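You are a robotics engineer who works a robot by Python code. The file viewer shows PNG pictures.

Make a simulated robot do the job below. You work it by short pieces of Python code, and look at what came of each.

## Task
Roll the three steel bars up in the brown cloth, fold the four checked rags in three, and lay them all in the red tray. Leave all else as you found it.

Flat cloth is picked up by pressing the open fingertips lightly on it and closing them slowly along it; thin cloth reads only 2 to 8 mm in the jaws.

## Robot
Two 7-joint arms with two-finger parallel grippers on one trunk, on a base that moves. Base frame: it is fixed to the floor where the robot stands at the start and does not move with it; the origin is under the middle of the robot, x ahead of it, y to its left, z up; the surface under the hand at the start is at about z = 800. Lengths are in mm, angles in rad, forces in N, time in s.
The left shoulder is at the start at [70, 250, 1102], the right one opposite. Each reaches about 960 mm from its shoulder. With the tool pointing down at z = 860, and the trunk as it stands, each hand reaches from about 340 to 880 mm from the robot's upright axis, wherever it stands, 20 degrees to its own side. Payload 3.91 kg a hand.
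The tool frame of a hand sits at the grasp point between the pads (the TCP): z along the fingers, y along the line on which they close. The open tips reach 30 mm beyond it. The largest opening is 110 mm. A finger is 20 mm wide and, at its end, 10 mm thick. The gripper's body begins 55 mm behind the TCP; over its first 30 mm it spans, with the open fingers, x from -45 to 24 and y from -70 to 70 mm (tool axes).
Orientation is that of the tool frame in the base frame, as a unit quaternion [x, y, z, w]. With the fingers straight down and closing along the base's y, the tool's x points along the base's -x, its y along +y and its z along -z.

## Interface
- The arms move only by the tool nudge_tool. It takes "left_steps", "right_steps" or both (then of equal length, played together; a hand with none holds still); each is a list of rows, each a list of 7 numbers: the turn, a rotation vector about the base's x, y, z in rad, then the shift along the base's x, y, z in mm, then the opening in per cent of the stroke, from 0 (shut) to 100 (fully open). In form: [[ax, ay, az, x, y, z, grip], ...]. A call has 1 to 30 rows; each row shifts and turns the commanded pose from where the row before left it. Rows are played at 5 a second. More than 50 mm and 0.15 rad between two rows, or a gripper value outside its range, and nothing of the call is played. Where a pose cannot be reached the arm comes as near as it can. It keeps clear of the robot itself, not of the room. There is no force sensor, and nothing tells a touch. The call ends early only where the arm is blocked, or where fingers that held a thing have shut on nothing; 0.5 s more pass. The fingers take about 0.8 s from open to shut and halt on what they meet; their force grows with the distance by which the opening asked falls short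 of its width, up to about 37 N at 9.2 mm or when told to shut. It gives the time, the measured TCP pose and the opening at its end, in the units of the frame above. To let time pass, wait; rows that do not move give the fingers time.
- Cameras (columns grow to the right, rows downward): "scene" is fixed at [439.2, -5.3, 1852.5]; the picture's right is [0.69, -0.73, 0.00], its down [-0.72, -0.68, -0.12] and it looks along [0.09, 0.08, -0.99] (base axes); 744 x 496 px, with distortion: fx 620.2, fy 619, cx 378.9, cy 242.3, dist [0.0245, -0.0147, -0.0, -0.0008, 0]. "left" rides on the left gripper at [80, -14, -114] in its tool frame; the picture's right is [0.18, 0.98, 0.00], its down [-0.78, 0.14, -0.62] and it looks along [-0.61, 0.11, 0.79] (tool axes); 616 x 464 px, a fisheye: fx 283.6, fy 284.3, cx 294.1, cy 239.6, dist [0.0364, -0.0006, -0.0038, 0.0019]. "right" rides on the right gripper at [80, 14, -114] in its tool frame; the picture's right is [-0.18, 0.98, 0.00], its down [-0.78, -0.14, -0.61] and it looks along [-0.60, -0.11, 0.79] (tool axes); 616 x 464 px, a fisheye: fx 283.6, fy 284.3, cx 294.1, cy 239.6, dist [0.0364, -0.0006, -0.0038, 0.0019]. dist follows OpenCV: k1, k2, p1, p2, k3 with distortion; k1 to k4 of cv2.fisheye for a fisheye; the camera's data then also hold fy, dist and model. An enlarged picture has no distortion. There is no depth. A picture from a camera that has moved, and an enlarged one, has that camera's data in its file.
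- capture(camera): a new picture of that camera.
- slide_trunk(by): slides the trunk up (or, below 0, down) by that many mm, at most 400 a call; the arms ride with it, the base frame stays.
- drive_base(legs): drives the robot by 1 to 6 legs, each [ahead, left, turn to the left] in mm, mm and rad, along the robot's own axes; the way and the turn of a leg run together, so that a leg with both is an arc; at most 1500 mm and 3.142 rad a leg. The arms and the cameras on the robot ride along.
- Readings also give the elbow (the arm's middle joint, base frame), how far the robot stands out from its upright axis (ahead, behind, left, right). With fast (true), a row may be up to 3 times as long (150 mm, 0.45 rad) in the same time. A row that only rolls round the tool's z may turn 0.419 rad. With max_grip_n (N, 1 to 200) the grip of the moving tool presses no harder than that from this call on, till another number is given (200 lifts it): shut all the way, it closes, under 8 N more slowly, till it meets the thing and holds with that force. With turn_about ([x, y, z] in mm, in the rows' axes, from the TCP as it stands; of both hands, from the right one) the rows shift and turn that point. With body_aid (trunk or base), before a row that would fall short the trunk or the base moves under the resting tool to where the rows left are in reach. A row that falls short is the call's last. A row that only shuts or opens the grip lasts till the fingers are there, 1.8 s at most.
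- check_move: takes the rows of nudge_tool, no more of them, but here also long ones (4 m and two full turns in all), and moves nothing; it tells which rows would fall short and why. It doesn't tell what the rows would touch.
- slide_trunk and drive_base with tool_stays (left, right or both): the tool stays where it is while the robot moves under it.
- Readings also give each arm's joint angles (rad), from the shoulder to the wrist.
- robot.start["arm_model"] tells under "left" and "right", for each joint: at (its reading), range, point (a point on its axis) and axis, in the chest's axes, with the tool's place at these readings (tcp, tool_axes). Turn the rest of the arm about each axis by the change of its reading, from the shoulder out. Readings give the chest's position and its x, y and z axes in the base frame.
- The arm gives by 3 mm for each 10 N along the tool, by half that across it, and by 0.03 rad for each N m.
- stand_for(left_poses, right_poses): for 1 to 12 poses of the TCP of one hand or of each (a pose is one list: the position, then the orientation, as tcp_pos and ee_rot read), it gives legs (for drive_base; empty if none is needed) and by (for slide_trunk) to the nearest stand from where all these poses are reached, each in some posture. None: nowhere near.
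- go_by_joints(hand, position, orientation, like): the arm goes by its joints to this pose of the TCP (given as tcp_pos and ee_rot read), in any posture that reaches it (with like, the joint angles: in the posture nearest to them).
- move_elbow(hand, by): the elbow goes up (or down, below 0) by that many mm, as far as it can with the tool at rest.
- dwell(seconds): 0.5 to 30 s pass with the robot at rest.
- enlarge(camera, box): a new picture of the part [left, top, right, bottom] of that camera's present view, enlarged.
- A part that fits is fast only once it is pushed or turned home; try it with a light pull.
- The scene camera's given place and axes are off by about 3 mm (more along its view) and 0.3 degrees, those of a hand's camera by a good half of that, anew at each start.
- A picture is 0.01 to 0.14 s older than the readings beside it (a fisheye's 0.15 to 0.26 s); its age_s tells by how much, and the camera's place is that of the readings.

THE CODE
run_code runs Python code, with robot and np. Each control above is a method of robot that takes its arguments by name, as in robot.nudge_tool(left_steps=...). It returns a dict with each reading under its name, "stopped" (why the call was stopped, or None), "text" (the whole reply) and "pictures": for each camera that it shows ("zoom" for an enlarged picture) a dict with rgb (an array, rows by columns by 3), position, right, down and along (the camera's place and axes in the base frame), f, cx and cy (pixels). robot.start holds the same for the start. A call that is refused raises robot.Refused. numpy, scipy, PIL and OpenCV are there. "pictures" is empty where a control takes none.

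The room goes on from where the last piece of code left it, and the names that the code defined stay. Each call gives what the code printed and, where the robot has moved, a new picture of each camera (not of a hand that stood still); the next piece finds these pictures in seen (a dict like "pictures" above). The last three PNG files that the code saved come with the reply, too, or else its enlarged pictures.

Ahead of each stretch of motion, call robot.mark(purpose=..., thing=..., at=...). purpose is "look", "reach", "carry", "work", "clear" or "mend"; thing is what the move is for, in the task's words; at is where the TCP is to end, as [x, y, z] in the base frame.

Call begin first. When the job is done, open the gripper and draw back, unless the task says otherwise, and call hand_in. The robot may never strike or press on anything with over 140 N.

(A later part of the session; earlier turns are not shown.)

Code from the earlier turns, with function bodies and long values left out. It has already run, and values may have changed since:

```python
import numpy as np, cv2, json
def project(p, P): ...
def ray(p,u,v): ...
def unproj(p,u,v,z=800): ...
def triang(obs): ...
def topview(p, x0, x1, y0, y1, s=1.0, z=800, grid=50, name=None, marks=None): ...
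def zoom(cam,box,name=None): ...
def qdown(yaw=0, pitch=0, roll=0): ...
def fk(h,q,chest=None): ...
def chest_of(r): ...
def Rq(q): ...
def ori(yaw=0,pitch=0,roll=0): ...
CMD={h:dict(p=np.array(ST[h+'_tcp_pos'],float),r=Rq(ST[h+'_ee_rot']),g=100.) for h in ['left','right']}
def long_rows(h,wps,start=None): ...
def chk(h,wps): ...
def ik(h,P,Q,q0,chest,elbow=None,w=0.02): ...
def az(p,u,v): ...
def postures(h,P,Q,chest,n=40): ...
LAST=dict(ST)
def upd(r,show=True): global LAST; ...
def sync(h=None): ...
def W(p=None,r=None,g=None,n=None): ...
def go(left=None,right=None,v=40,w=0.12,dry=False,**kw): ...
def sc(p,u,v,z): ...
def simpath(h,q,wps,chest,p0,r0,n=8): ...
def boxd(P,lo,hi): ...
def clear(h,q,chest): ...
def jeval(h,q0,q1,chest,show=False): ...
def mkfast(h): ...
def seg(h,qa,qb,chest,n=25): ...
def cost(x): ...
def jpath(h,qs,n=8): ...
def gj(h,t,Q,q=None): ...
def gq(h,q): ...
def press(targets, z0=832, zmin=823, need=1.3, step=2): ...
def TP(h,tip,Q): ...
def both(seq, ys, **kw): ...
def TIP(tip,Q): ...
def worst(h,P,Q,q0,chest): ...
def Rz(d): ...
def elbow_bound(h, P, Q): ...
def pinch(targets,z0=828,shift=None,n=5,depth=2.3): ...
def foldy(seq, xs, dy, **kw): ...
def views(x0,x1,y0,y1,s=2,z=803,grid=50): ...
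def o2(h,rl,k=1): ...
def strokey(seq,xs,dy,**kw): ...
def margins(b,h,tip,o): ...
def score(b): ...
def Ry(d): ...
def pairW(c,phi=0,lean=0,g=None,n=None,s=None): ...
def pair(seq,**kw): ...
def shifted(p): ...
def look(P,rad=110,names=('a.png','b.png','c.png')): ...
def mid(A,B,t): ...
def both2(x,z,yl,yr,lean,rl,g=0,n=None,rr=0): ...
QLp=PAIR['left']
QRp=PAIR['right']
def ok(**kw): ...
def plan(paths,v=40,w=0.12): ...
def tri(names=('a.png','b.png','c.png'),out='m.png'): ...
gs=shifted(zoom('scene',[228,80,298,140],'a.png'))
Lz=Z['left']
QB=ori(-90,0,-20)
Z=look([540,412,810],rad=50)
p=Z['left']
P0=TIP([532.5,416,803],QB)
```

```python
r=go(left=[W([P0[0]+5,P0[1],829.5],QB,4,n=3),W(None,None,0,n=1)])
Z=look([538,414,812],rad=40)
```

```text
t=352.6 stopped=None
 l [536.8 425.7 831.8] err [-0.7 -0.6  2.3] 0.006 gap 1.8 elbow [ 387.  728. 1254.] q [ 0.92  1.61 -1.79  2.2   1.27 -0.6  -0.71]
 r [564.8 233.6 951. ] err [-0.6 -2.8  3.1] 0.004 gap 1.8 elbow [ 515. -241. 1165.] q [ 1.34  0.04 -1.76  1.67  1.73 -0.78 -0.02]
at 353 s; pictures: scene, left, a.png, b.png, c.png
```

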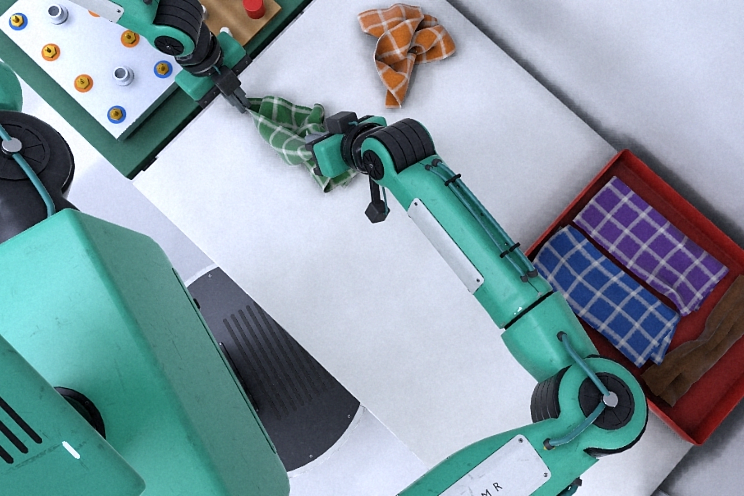

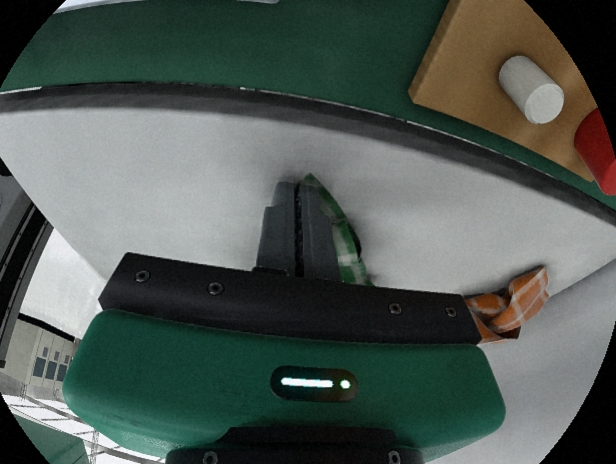

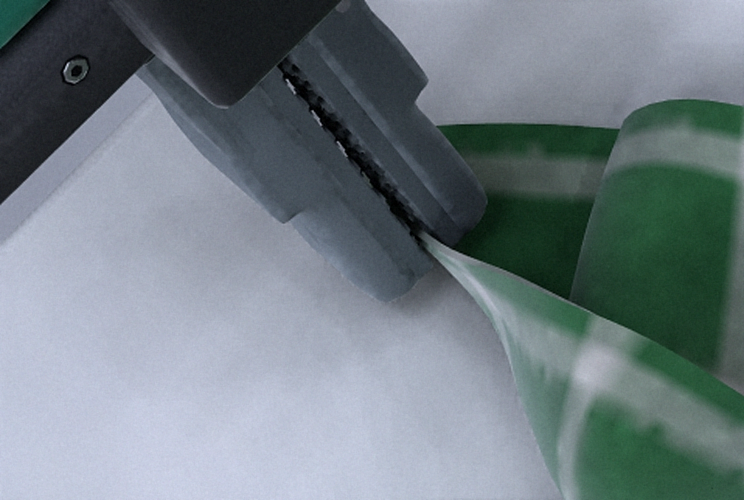

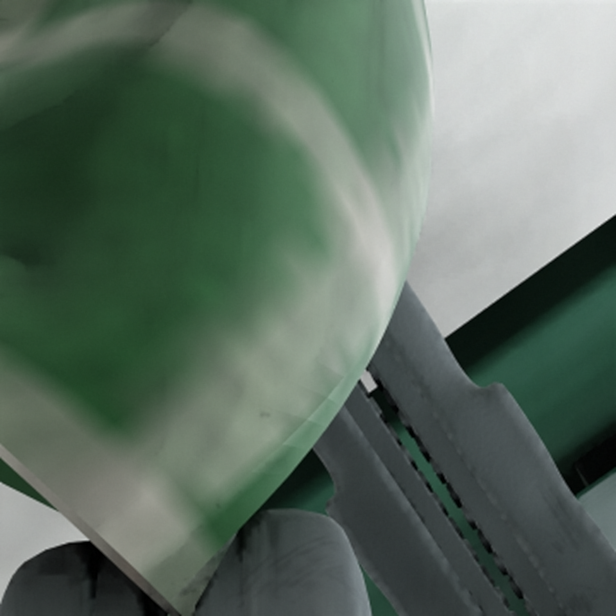

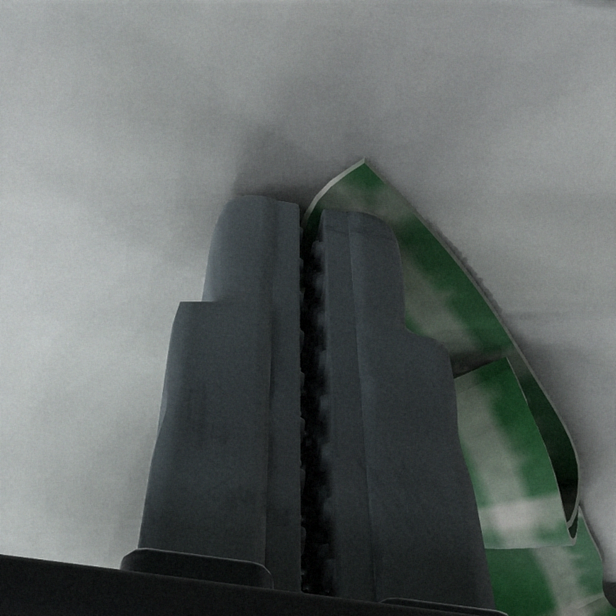

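```python
def tips(o):
    tl=[p+q.apply([0,0,30]) for p,q in zip(o['left'][1],o['left'][2])]; tr=[p+q.apply([0,0,30]) for p,q in zip(o['right'][1],o['right'][2])]
    return [int(np.linalg.norm(a-b)) for a,b in zip(tl,tr)]
QL3=Ry(12)*ori(-90,0,0); QR3=Ry(12)*ori(90,0,68)
qr0=CMD['right']['r']
def WT(t,Q,g=0,n=None): return W(TIP(t,Q),Q,g,n)
L=[WT([575,385,890],mid(QB,QL3,.4)),WT([620,295,1055],mid(QB,QL3,.8)),WT([680,190,1160],QL3),WT([760,135,1170],QL3)]
Rr=[WT([580,215,975],mid(qr0,QR3,.35)),WT([620,108,1090],mid(qr0,QR3,.7)),WT([680,-4,1165],QR3),WT([760,-62,1175],QR3)]
o=go(left=L,right=Rr,v=32,dry=True); print(tips(o))
robot.mark(purpose='work',thing='green checked rag',at=[754,135,1199])
r=go(left=L,right=Rr,v=32)
Z=look([760,40,1020],rad=230)
```

```text
rows 21 check: every row is in reach
[204, 199, 195, 192, 190, 188, 187, 187, 187, 188, 189, 190, 190, 191, 191, 192, 193, 194, 194, 195, 196, 197]
t=357.9 stopped=None
 l [ 752.8  133.7 1198.7] err [-1.  -1.3 -0.6] 0.004 gap 1.8 elbow [ 649.  488. 1290.] q [ 1.65  0.7  -1.33  1.86  1.5  -1.8  -0.16]
 r [ 757.8  -92.8 1188.1] err [ 0.1 -3.   2.1] 0.006 gap 1.8 elbow [ 412. -417. 1168.] q [ 1.28  0.55 -1.09  1.41  2.29 -1.18 -1.31]
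at 359 s; pictures: scene, right, left, a.png, b.png, c.png
```

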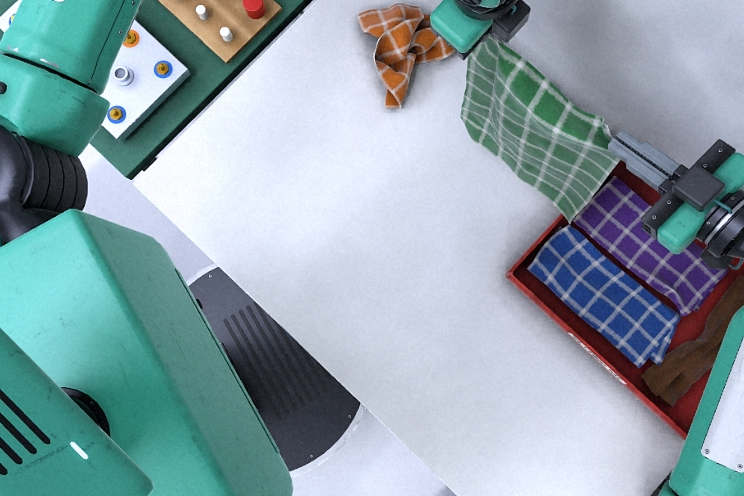

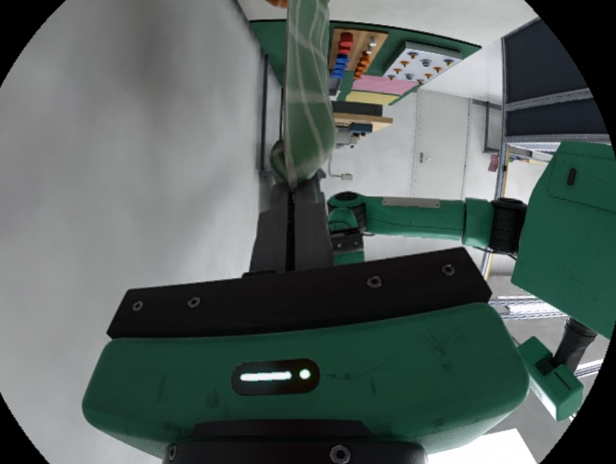

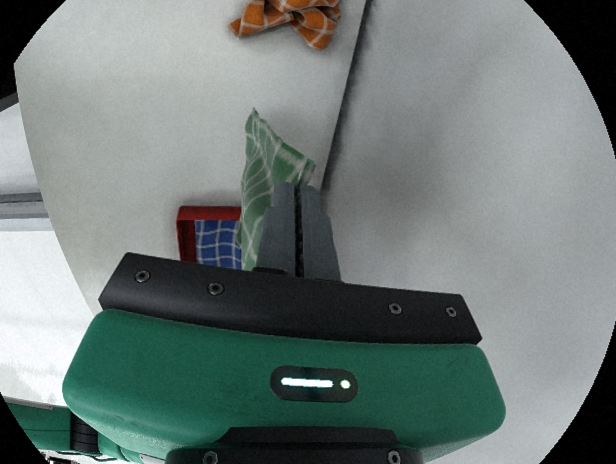

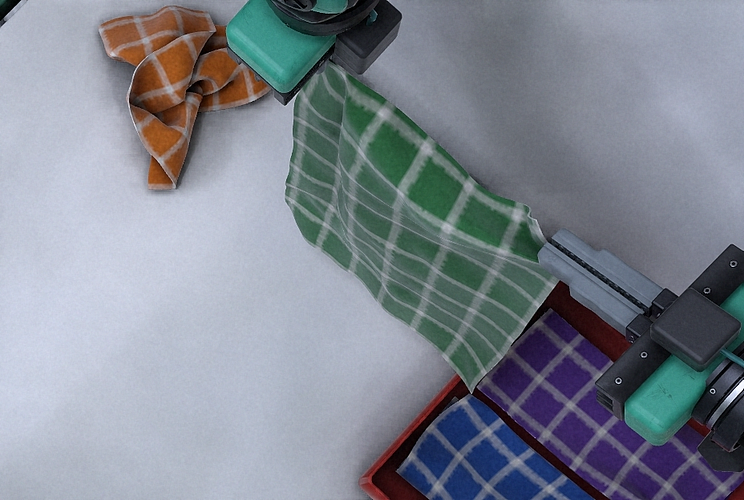

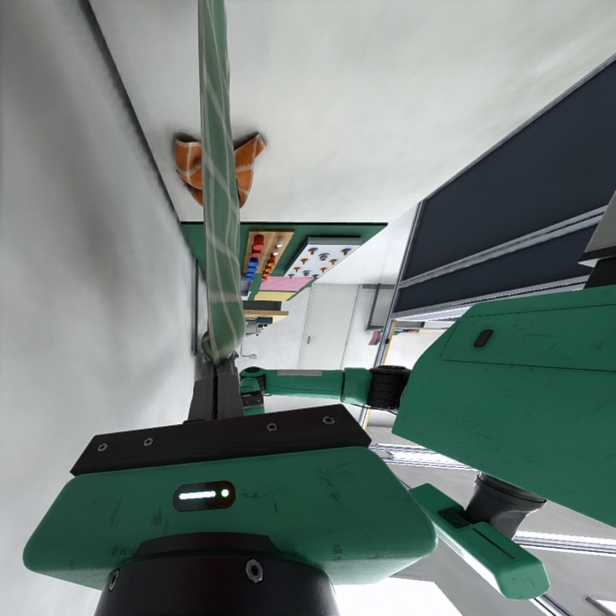

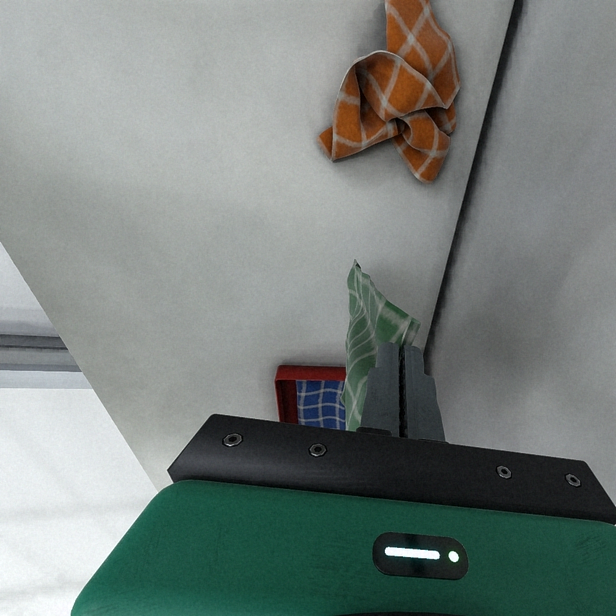

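```python
S,Lz=Z['scene'],Z['left']
print(triang([(S,286,200),(Lz,356,262)]))
for z in (850,870,890): print(z,unproj(S,472,392,z).round(),unproj(S,286,200,z).round(),unproj(S,302,238,z).round())
gs=shifted(zoom('scene',[450,25,650,235],'a.png'))
```

```text
(array([761.47499657, 116.68099913, 892.04091587]), [array([-0.7,  0.1]), array([0.4, 0.3])])
850 [ 758. -128.  850.] [776. 122. 850.] [759.  86. 850.]
870 [ 752. -126.  870.] [770. 119. 870.] [753.  84. 870.]
890 [ 745. -124.  890.] [763. 117. 890.] [746.  82. 890.]
at 361 s; pictures: a.png
```

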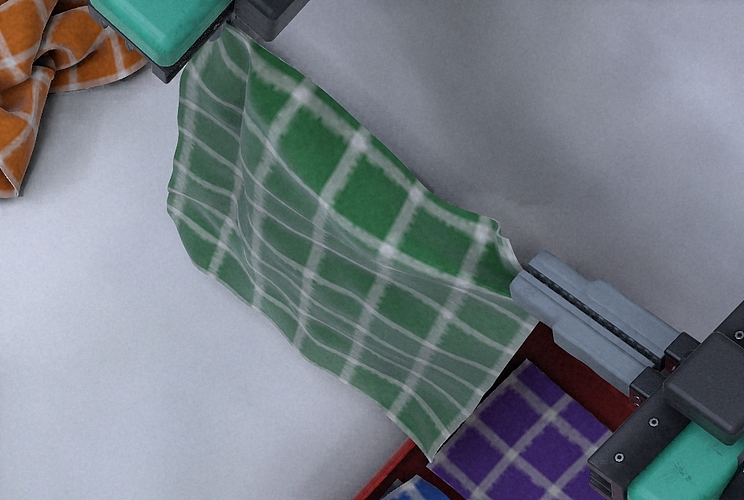

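```python
def two(l,r_,lean,rl,rr,g=0,n=None):
    Ql=Ry(lean)*ori(-90,0,rl); Qr=Ry(lean)*ori(90,0,rr)
    return dict(left=W(TP('left',l,Ql),Ql,g,n),right=W(TP('right',r_,Qr),Qr,g,n))
seq=[two([818,150,1150],[818,-55,1117],16,0,66),two([822,150,1105],[822,-55,1072],18,0,64),two([745,150,1015],[752,-55,988],22,0,58),two([615,150,888],[637,-55,876],28,0,48),two([530,150,832],[559,-55,834],32,0,42),two([470,150,817],[502,-55,824],34,0,38)]
o=pair(seq,v=35,dry=True); print(tips(o))
print([int((p+q.apply([105,14,-130]))[2]) for p,q in zip(o['right'][1],o['right'][2])])
```

```text
rows 20 check: every row is in reach
[197, 201, 205, 207, 207, 207, 207, 207, 206, 206, 206, 206, 206, 206, 206, 206, 206, 206, 207, 207, 207]
[1135, 1119, 1102, 1084, 1065, 1045, 1028, 1011, 995, 980, 964, 949, 935, 921, 908, 896, 884, 874, 869, 867, 868]
at 361 s; pictures: scene
```

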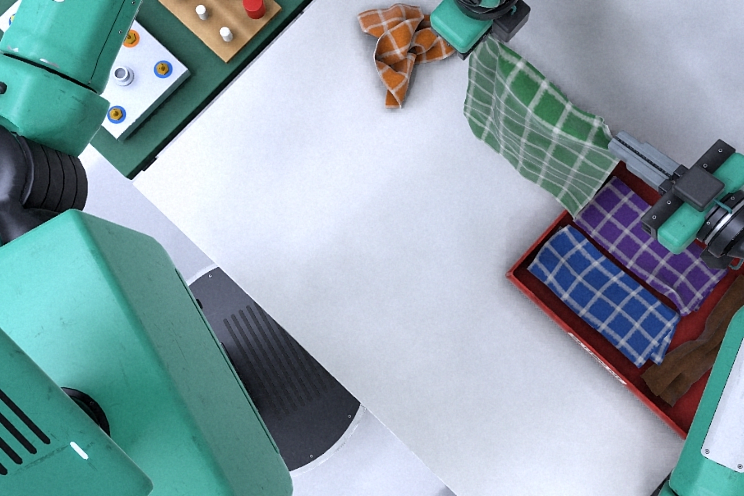

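```python
robot.mark(purpose='work',thing='green checked rag',at=[453,150,841])
r=pair(seq,v=33)
P=views(400,880,-150,250,s=2)
```

```text
t=365.8 stopped=None
 l [452.2 147.5 841.2] err [-1.  -2.5  0.3] 0.005 gap 1.8 elbow [ 589.  428. 1022.] q [ 0.88  0.48 -2.01  2.36  0.16 -1.94  0.66]
 r [488.1 -77.4 847.2] err [-0.7 -3.9  2.4] 0.007 gap 1.8 elbow [ 188. -482. 1060.] q [ 0.61  0.96 -1.4   2.18  0.74 -0.51 -0.8 ]
at 366 s; pictures: scene, right, left, a.png, b.png, c.png
```

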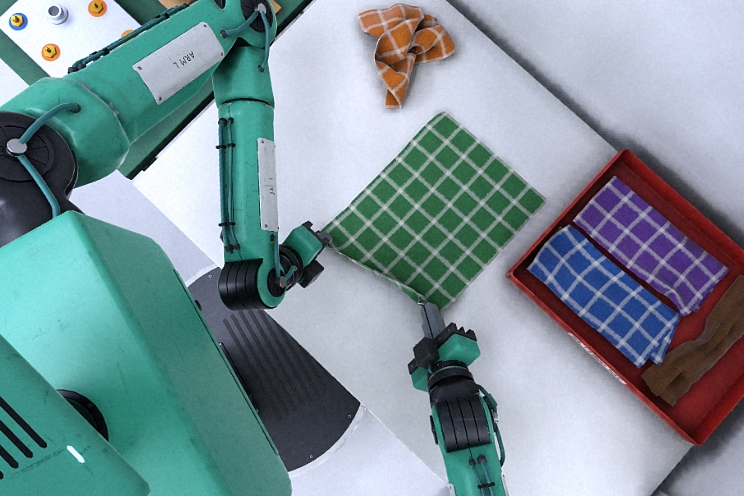

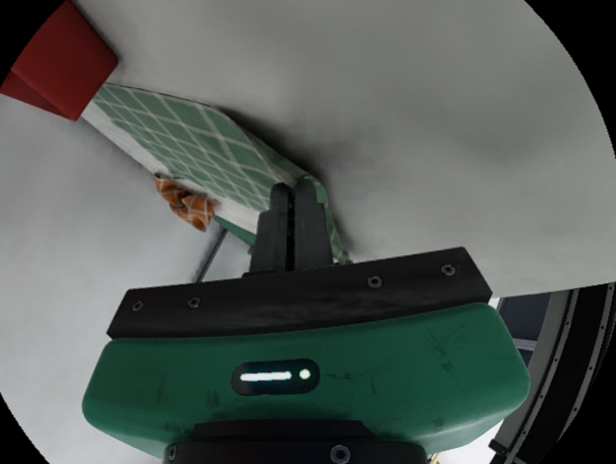

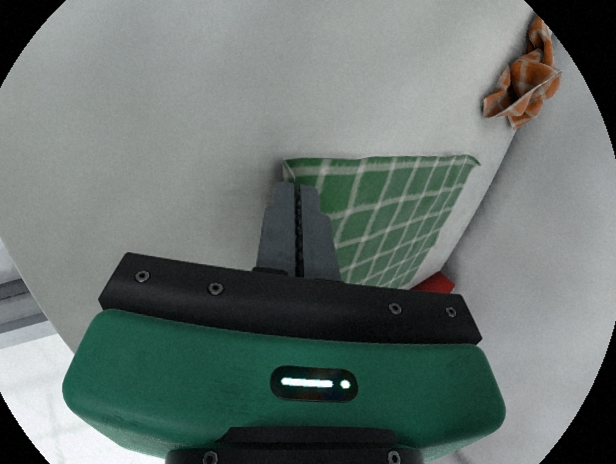

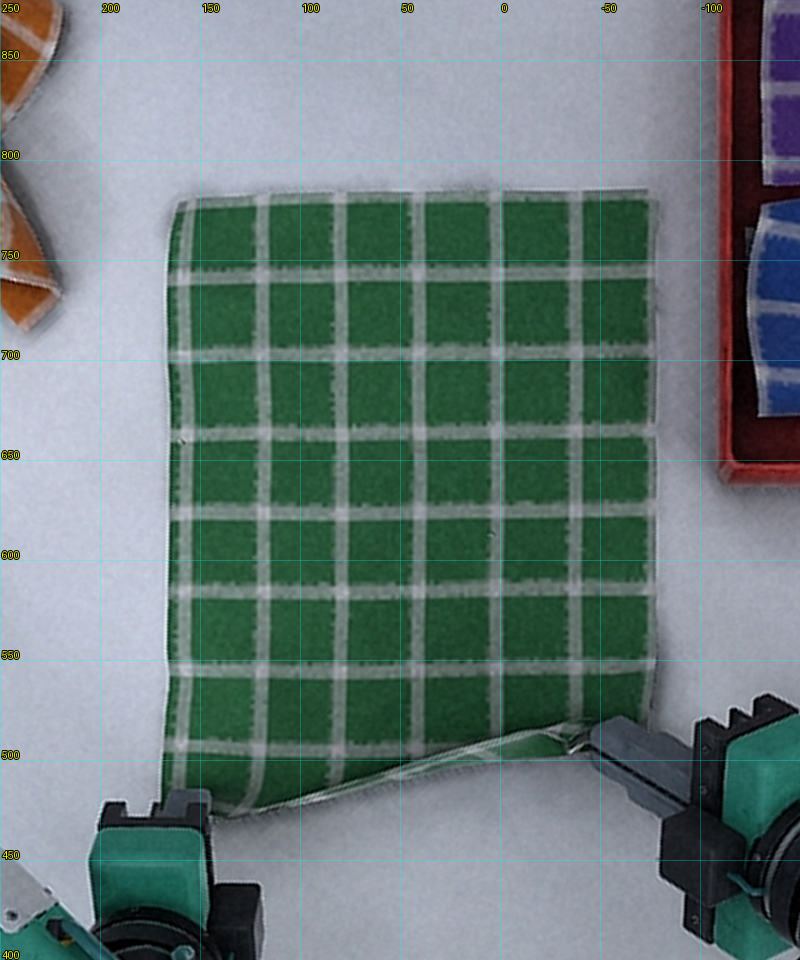

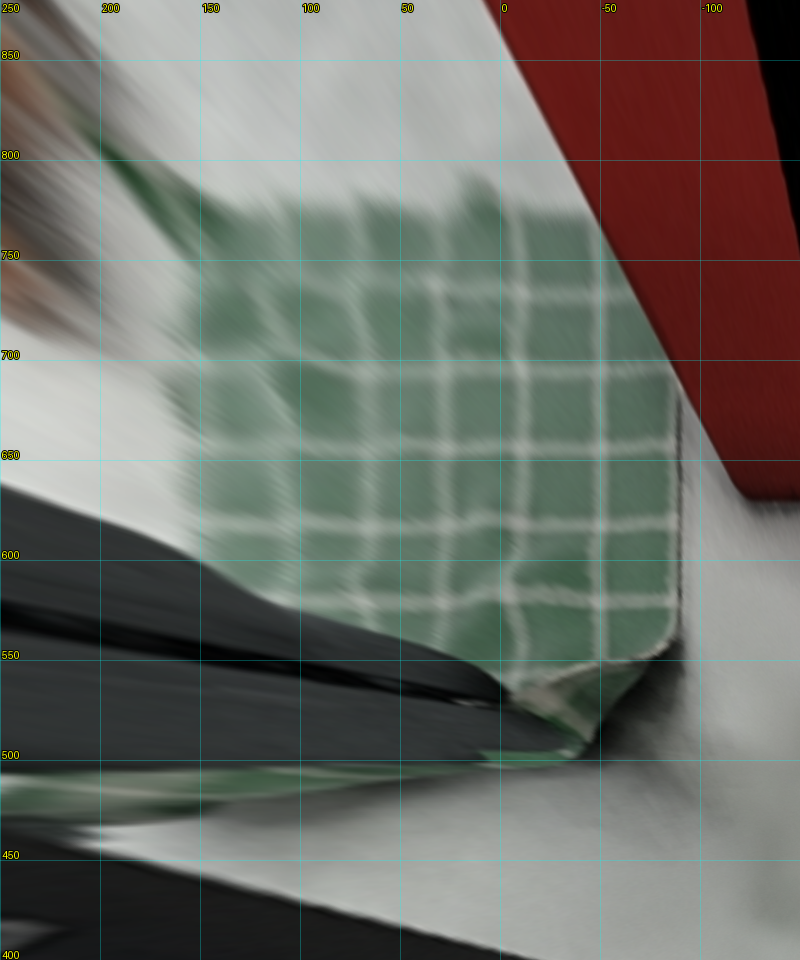

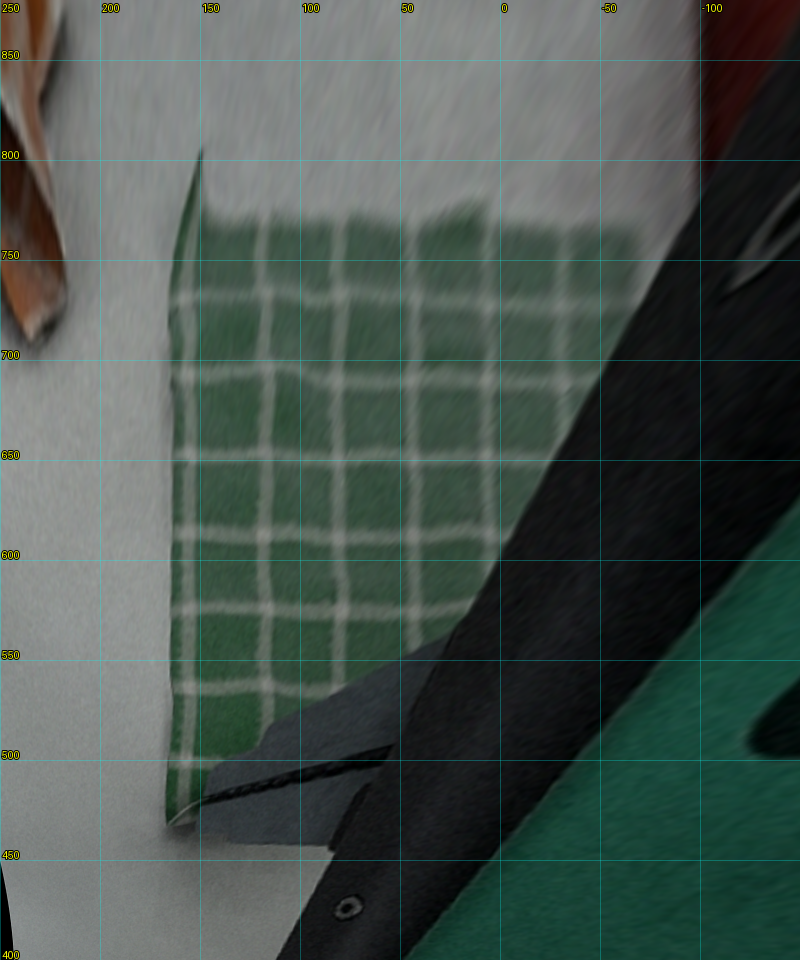

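```python
s=[two([466,150,815],[474,-64,823],40,0,34,0,n=2)]
print(ok(left=[a['left'] for a in s],right=[a['right'] for a in s]))
try:
    pair(s)
except Exception as e:
    print(e)
Z=look([480,-40,815],rad=70)
```

```text
rows 2 check: every row is in reach
t=367.0 stopped=None
 l [445.6 146.3 837. ] err [-1.1 -3.7  0. ] 0.002 gap 1.8 elbow [ 618.  360. 1050.] q [ 1.03  0.32 -2.24  2.34  0.21 -2.01  0.92]
 r [458.1 -84.3 846.4] err [ 0.1 -3.5  3.1] 0.015 gap 1.8 elbow [ 141. -481. 1052.] q [ 0.41  1.01 -1.29  2.26  0.42 -0.51 -0.69]
at 367 s; pictures: scene, right, left, a.png, b.png, c.png
```

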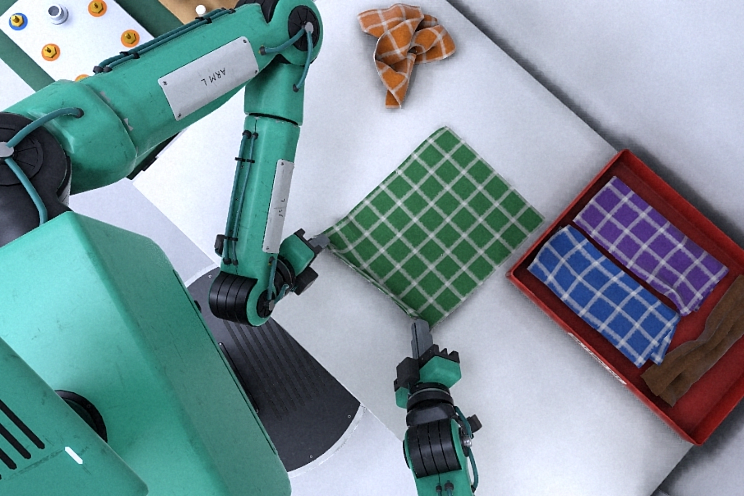

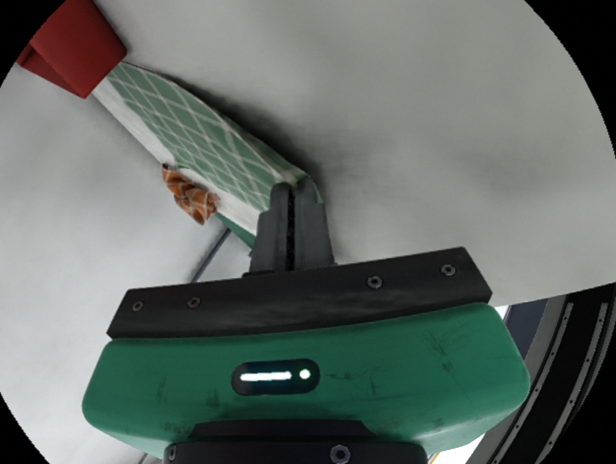

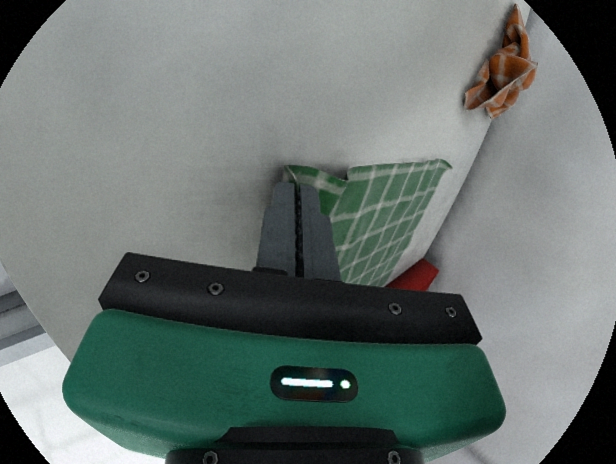

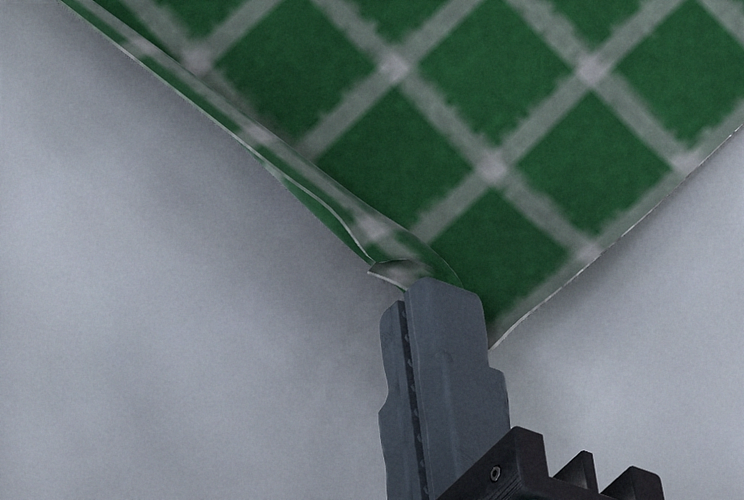

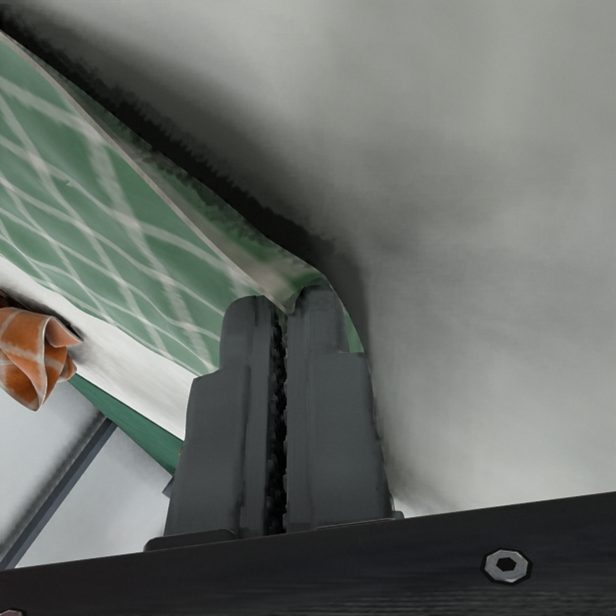

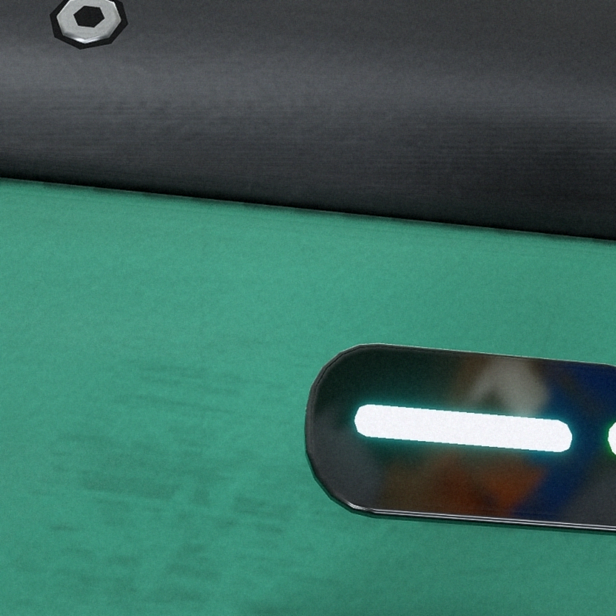

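```python
robot.mark(purpose='clear',thing='green checked rag',at=[445,-100,865])
s=[two([466,150,816],[473,-65,825],39,0,34,14,n=2),two([452,150,832],[455,-82,838],35,0,30,22)]
print(ok(left=[a['left'] for a in s],right=[a['right'] for a in s],v=25))
pair(s,v=25)
P=views(400,880,-150,250,s=2)
```

```text
rows 4 check: every row is in reach
t=369.2 stopped=None
 l [433.6 149.8 855.6] err [-1.2 -0.2  0. ] 0.004 gap 21.6 elbow [ 619.  369. 1052.] q [ 1.03  0.34 -2.18  2.4   0.29 -2.    0.9 ]
 r [439.3 -99.9 862.8] err [-0.8 -2.9  2.3] 0.010 gap 21.6 elbow [ 134. -491. 1071.] q [ 0.43  1.07 -1.28  2.35  0.47 -0.65 -0.63]
at 369 s; pictures: scene, right, left, a.png, b.png, c.png
```

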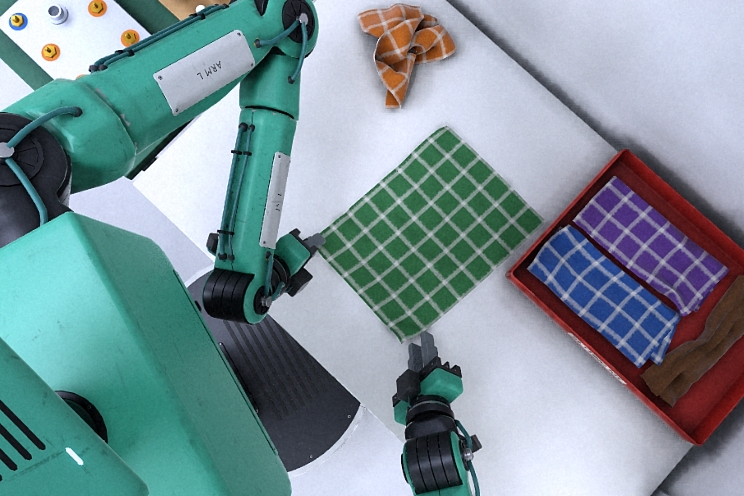

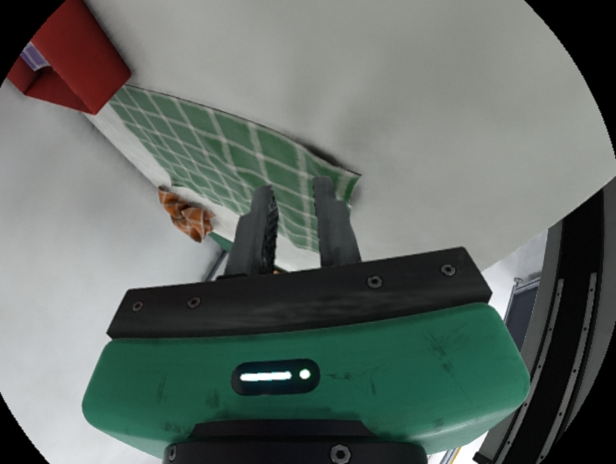

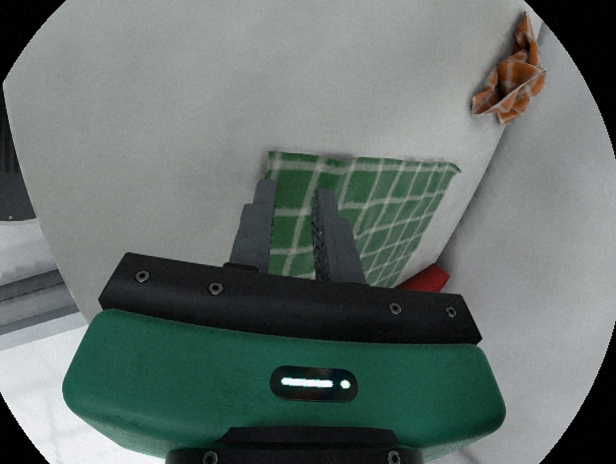

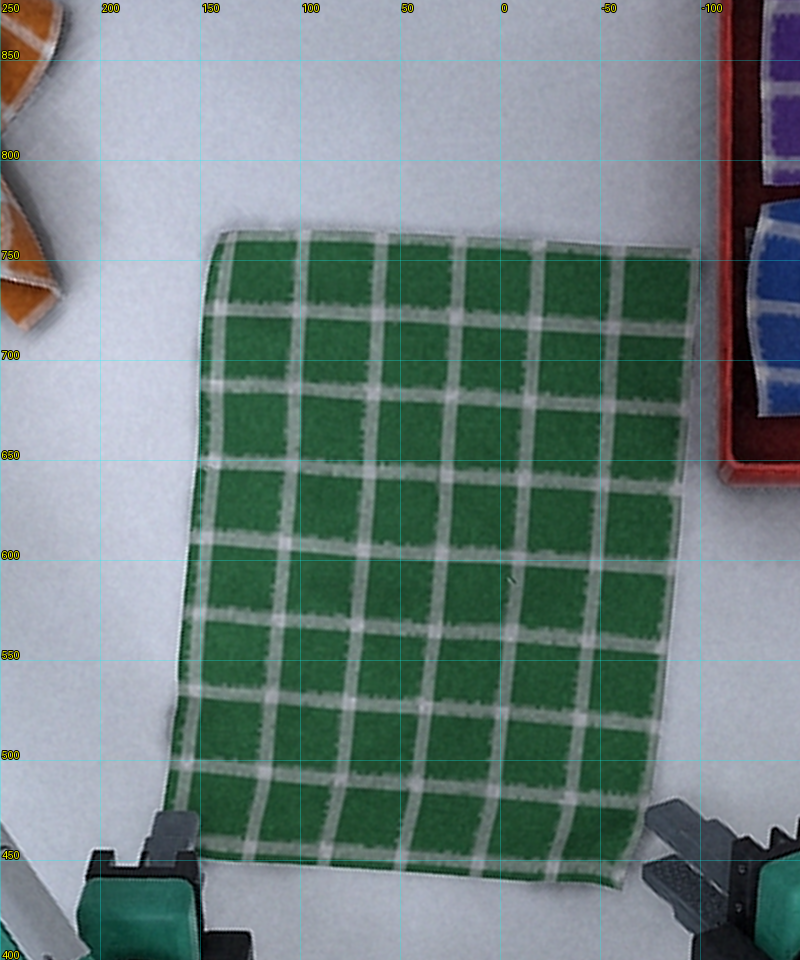

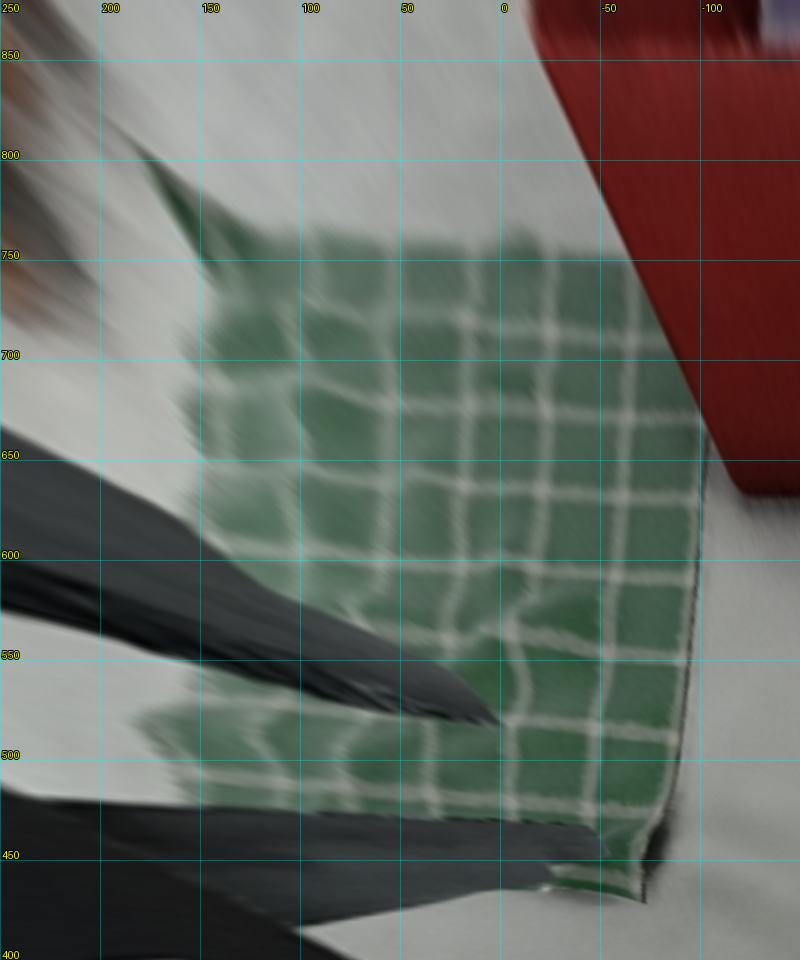

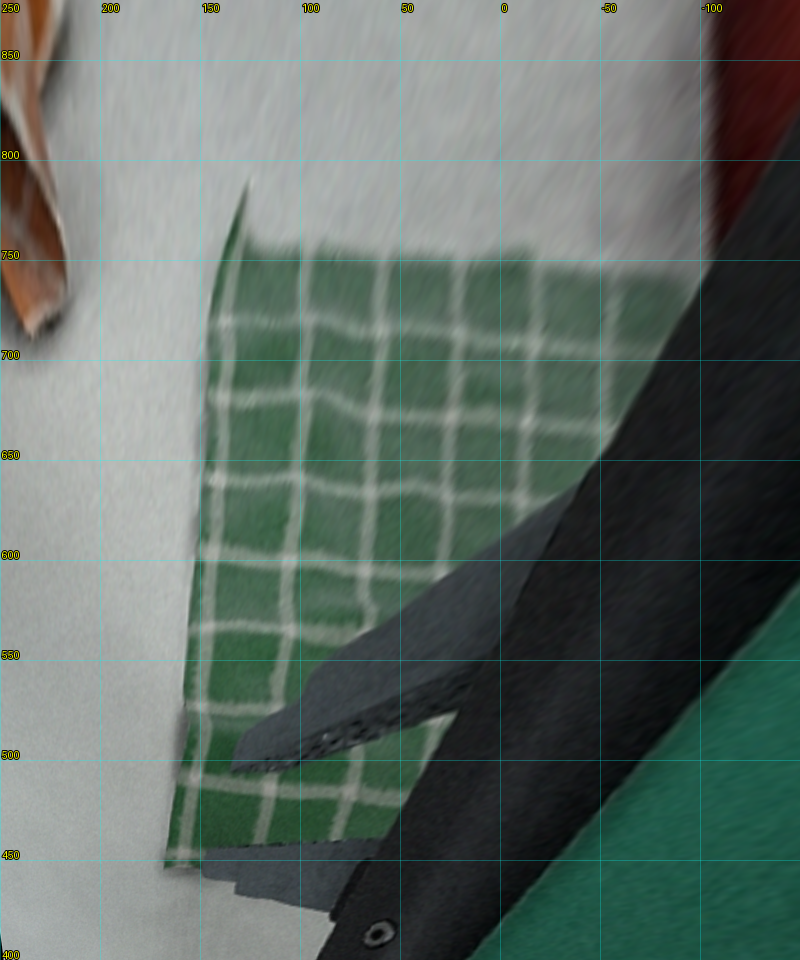

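```python
QLg=Rz(-3)*QLp; QRg=Rz(-3)*QRp
Qa=Ry(22)*ori(-90,0,-6); Qb_=Ry(18)*ori(90,0,15)
a=dict(left=W(TP('left',[510,135,842],Qa),Qa,28),right=W(TP('right',[490,-72,852],Qb_),Qb_,28))
b=dict(left=W(TP('left',[546,126,830],QLg),QLg,30),right=W(TP('right',[536,-55,830],QRg),QRg,30))
robot.mark(purpose='reach',thing='green checked rag',at=[536,-55,832])
pair([a,b],v=30)
P=views(420,680,-120,200,s=3)
```

```text
t=372.1 stopped=None
 l [544.3 130.6 858.7] err [-2.  -0.6  0.2] 0.002 gap 30.6 elbow [ 635.  501. 1170.] q [ 1.31  0.72 -1.96  2.21  1.   -1.09  0.28]
 r [535.2 -56.9 864.2] err [-0.8 -1.9  3. ] 0.006 gap 30.6 elbow [ 350. -378. 1017.] q [ 0.83  0.49 -1.31  2.    0.93 -1.7  -0.42]
at 372 s; pictures: scene, right, left, a.png, b.png, c.png
```

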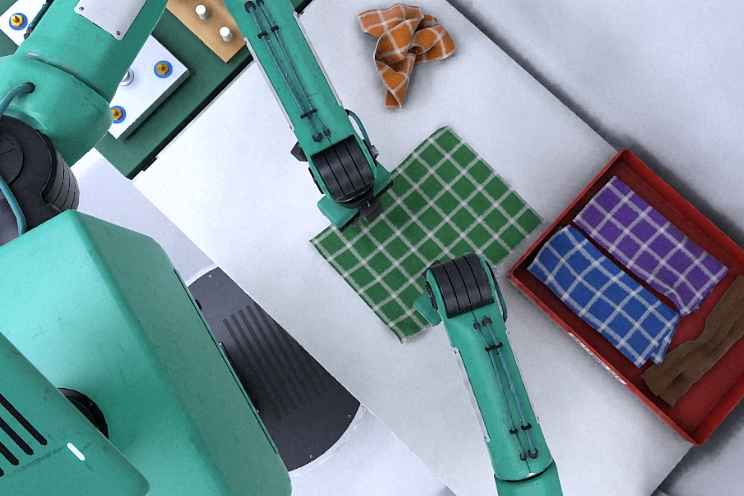

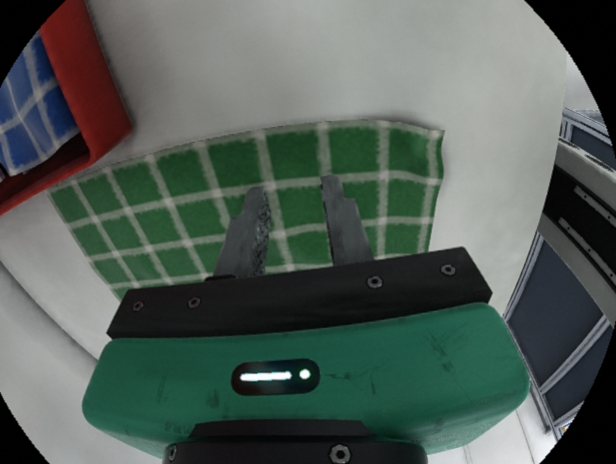

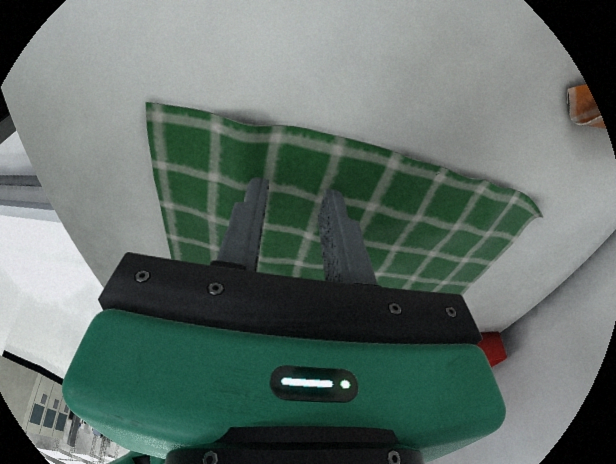

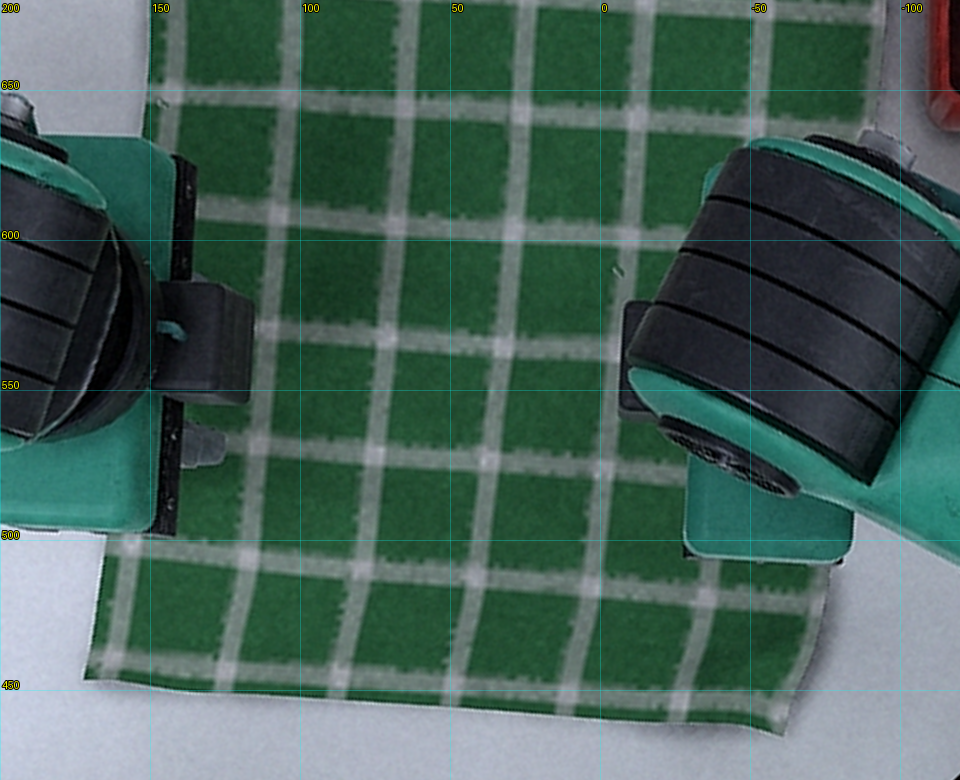

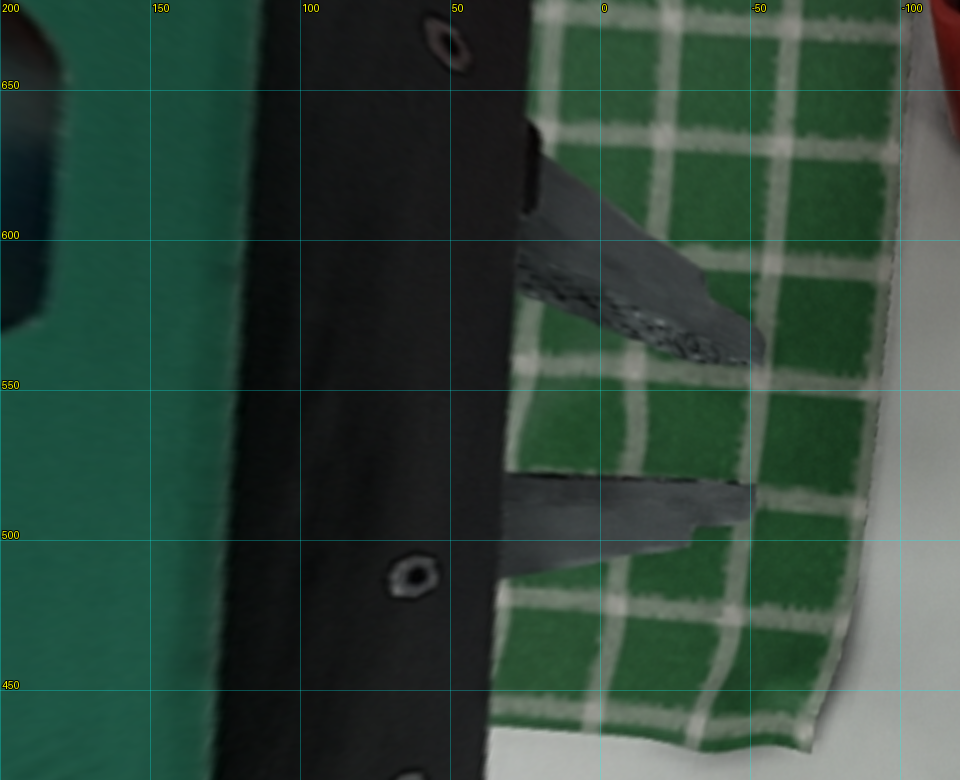

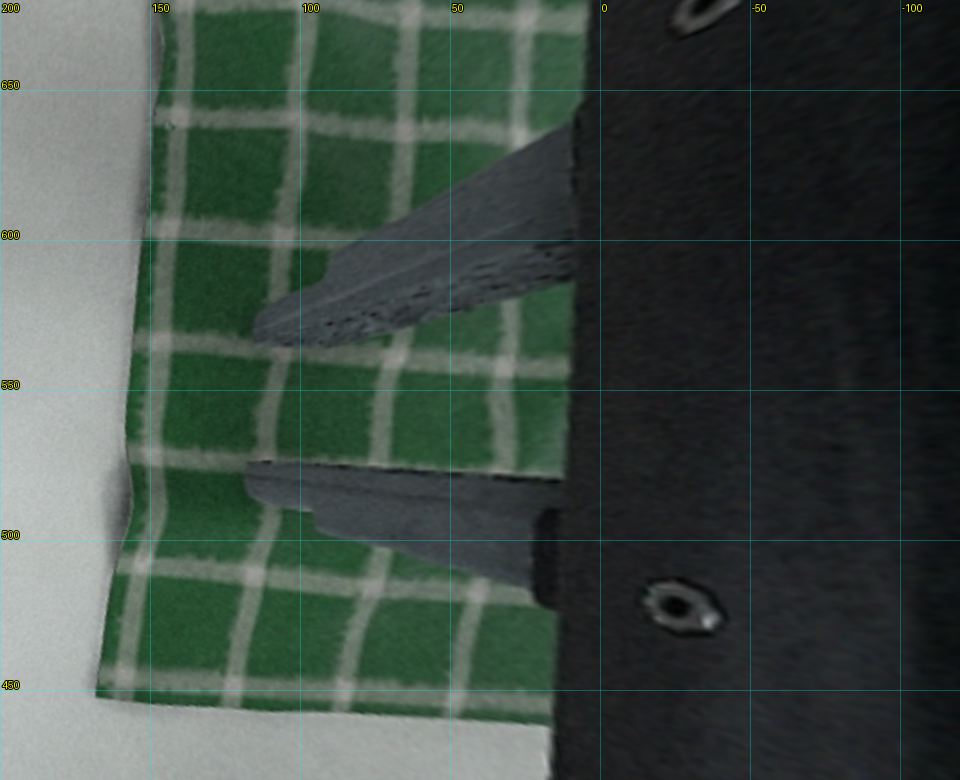

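```python
go(left=[W([549.5,131,827.6],n=3)],right=[W([536.5,-55,827.3],n=3)])
```

```text
t=373.4 stopped=None
 l [548.2 129.7 830.9] err [-1.3 -1.3  3.3] 0.001 gap 27.6 elbow [ 633.  496. 1158.] q [ 1.27  0.7  -1.98  2.15  0.96 -1.05  0.27]
 r [536.4 -56.9 832.5] err [-0.1 -1.9  5.2] 0.006 gap 27.9 elbow [ 342. -375. 1008.] q [ 0.79  0.49 -1.34  1.95  0.88 -1.64 -0.45]
at 373 s; pictures: scene, right, left
```

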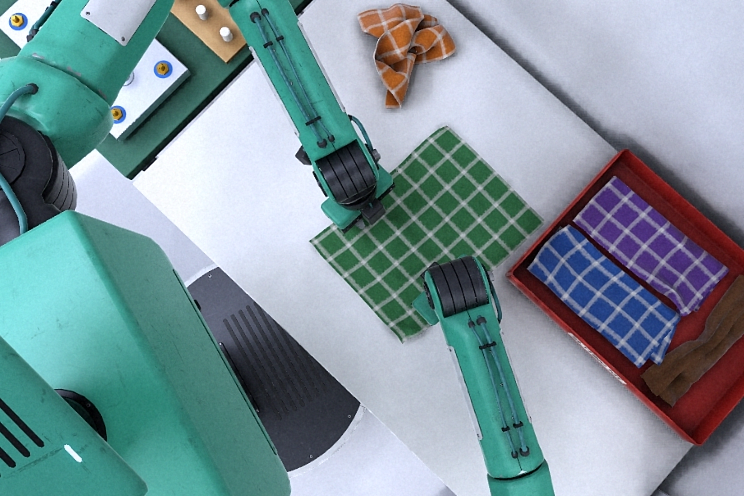

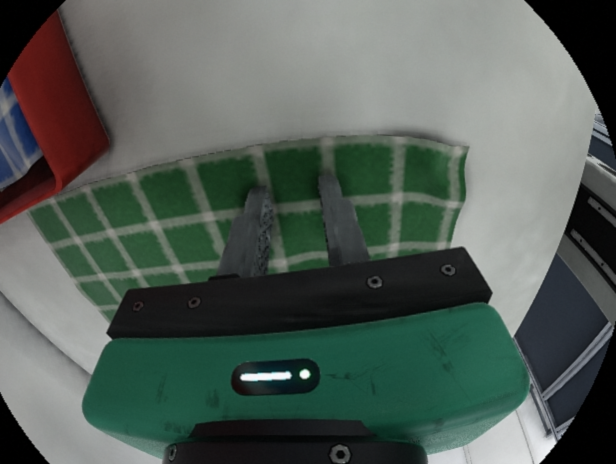

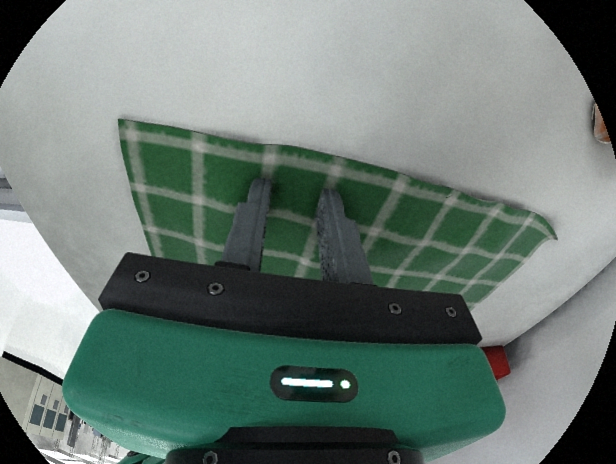

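```python
r=go(left=[W([549.5,131,828.0],None,4,n=5),W(None,None,0,n=1)],right=[W([536.5,-55,827.0],None,4,n=5),W(None,None,0,n=1)])
```

```text
t=384.8 stopped=None
 l [548.6 129.6 831. ] err [-0.9 -1.4  3. ] 0.002 gap 2.4 elbow [ 633.  496. 1158.] q [ 1.27  0.7  -1.98  2.15  0.96 -1.05  0.27]
 r [536.6 -56.4 832.5] err [ 0.1 -1.4  5.5] 0.005 gap 2.1 elbow [ 343. -374. 1008.] q [ 0.79  0.49 -1.34  1.95  0.87 -1.64 -0.45]
at 385 s; pictures: scene, right, left
```

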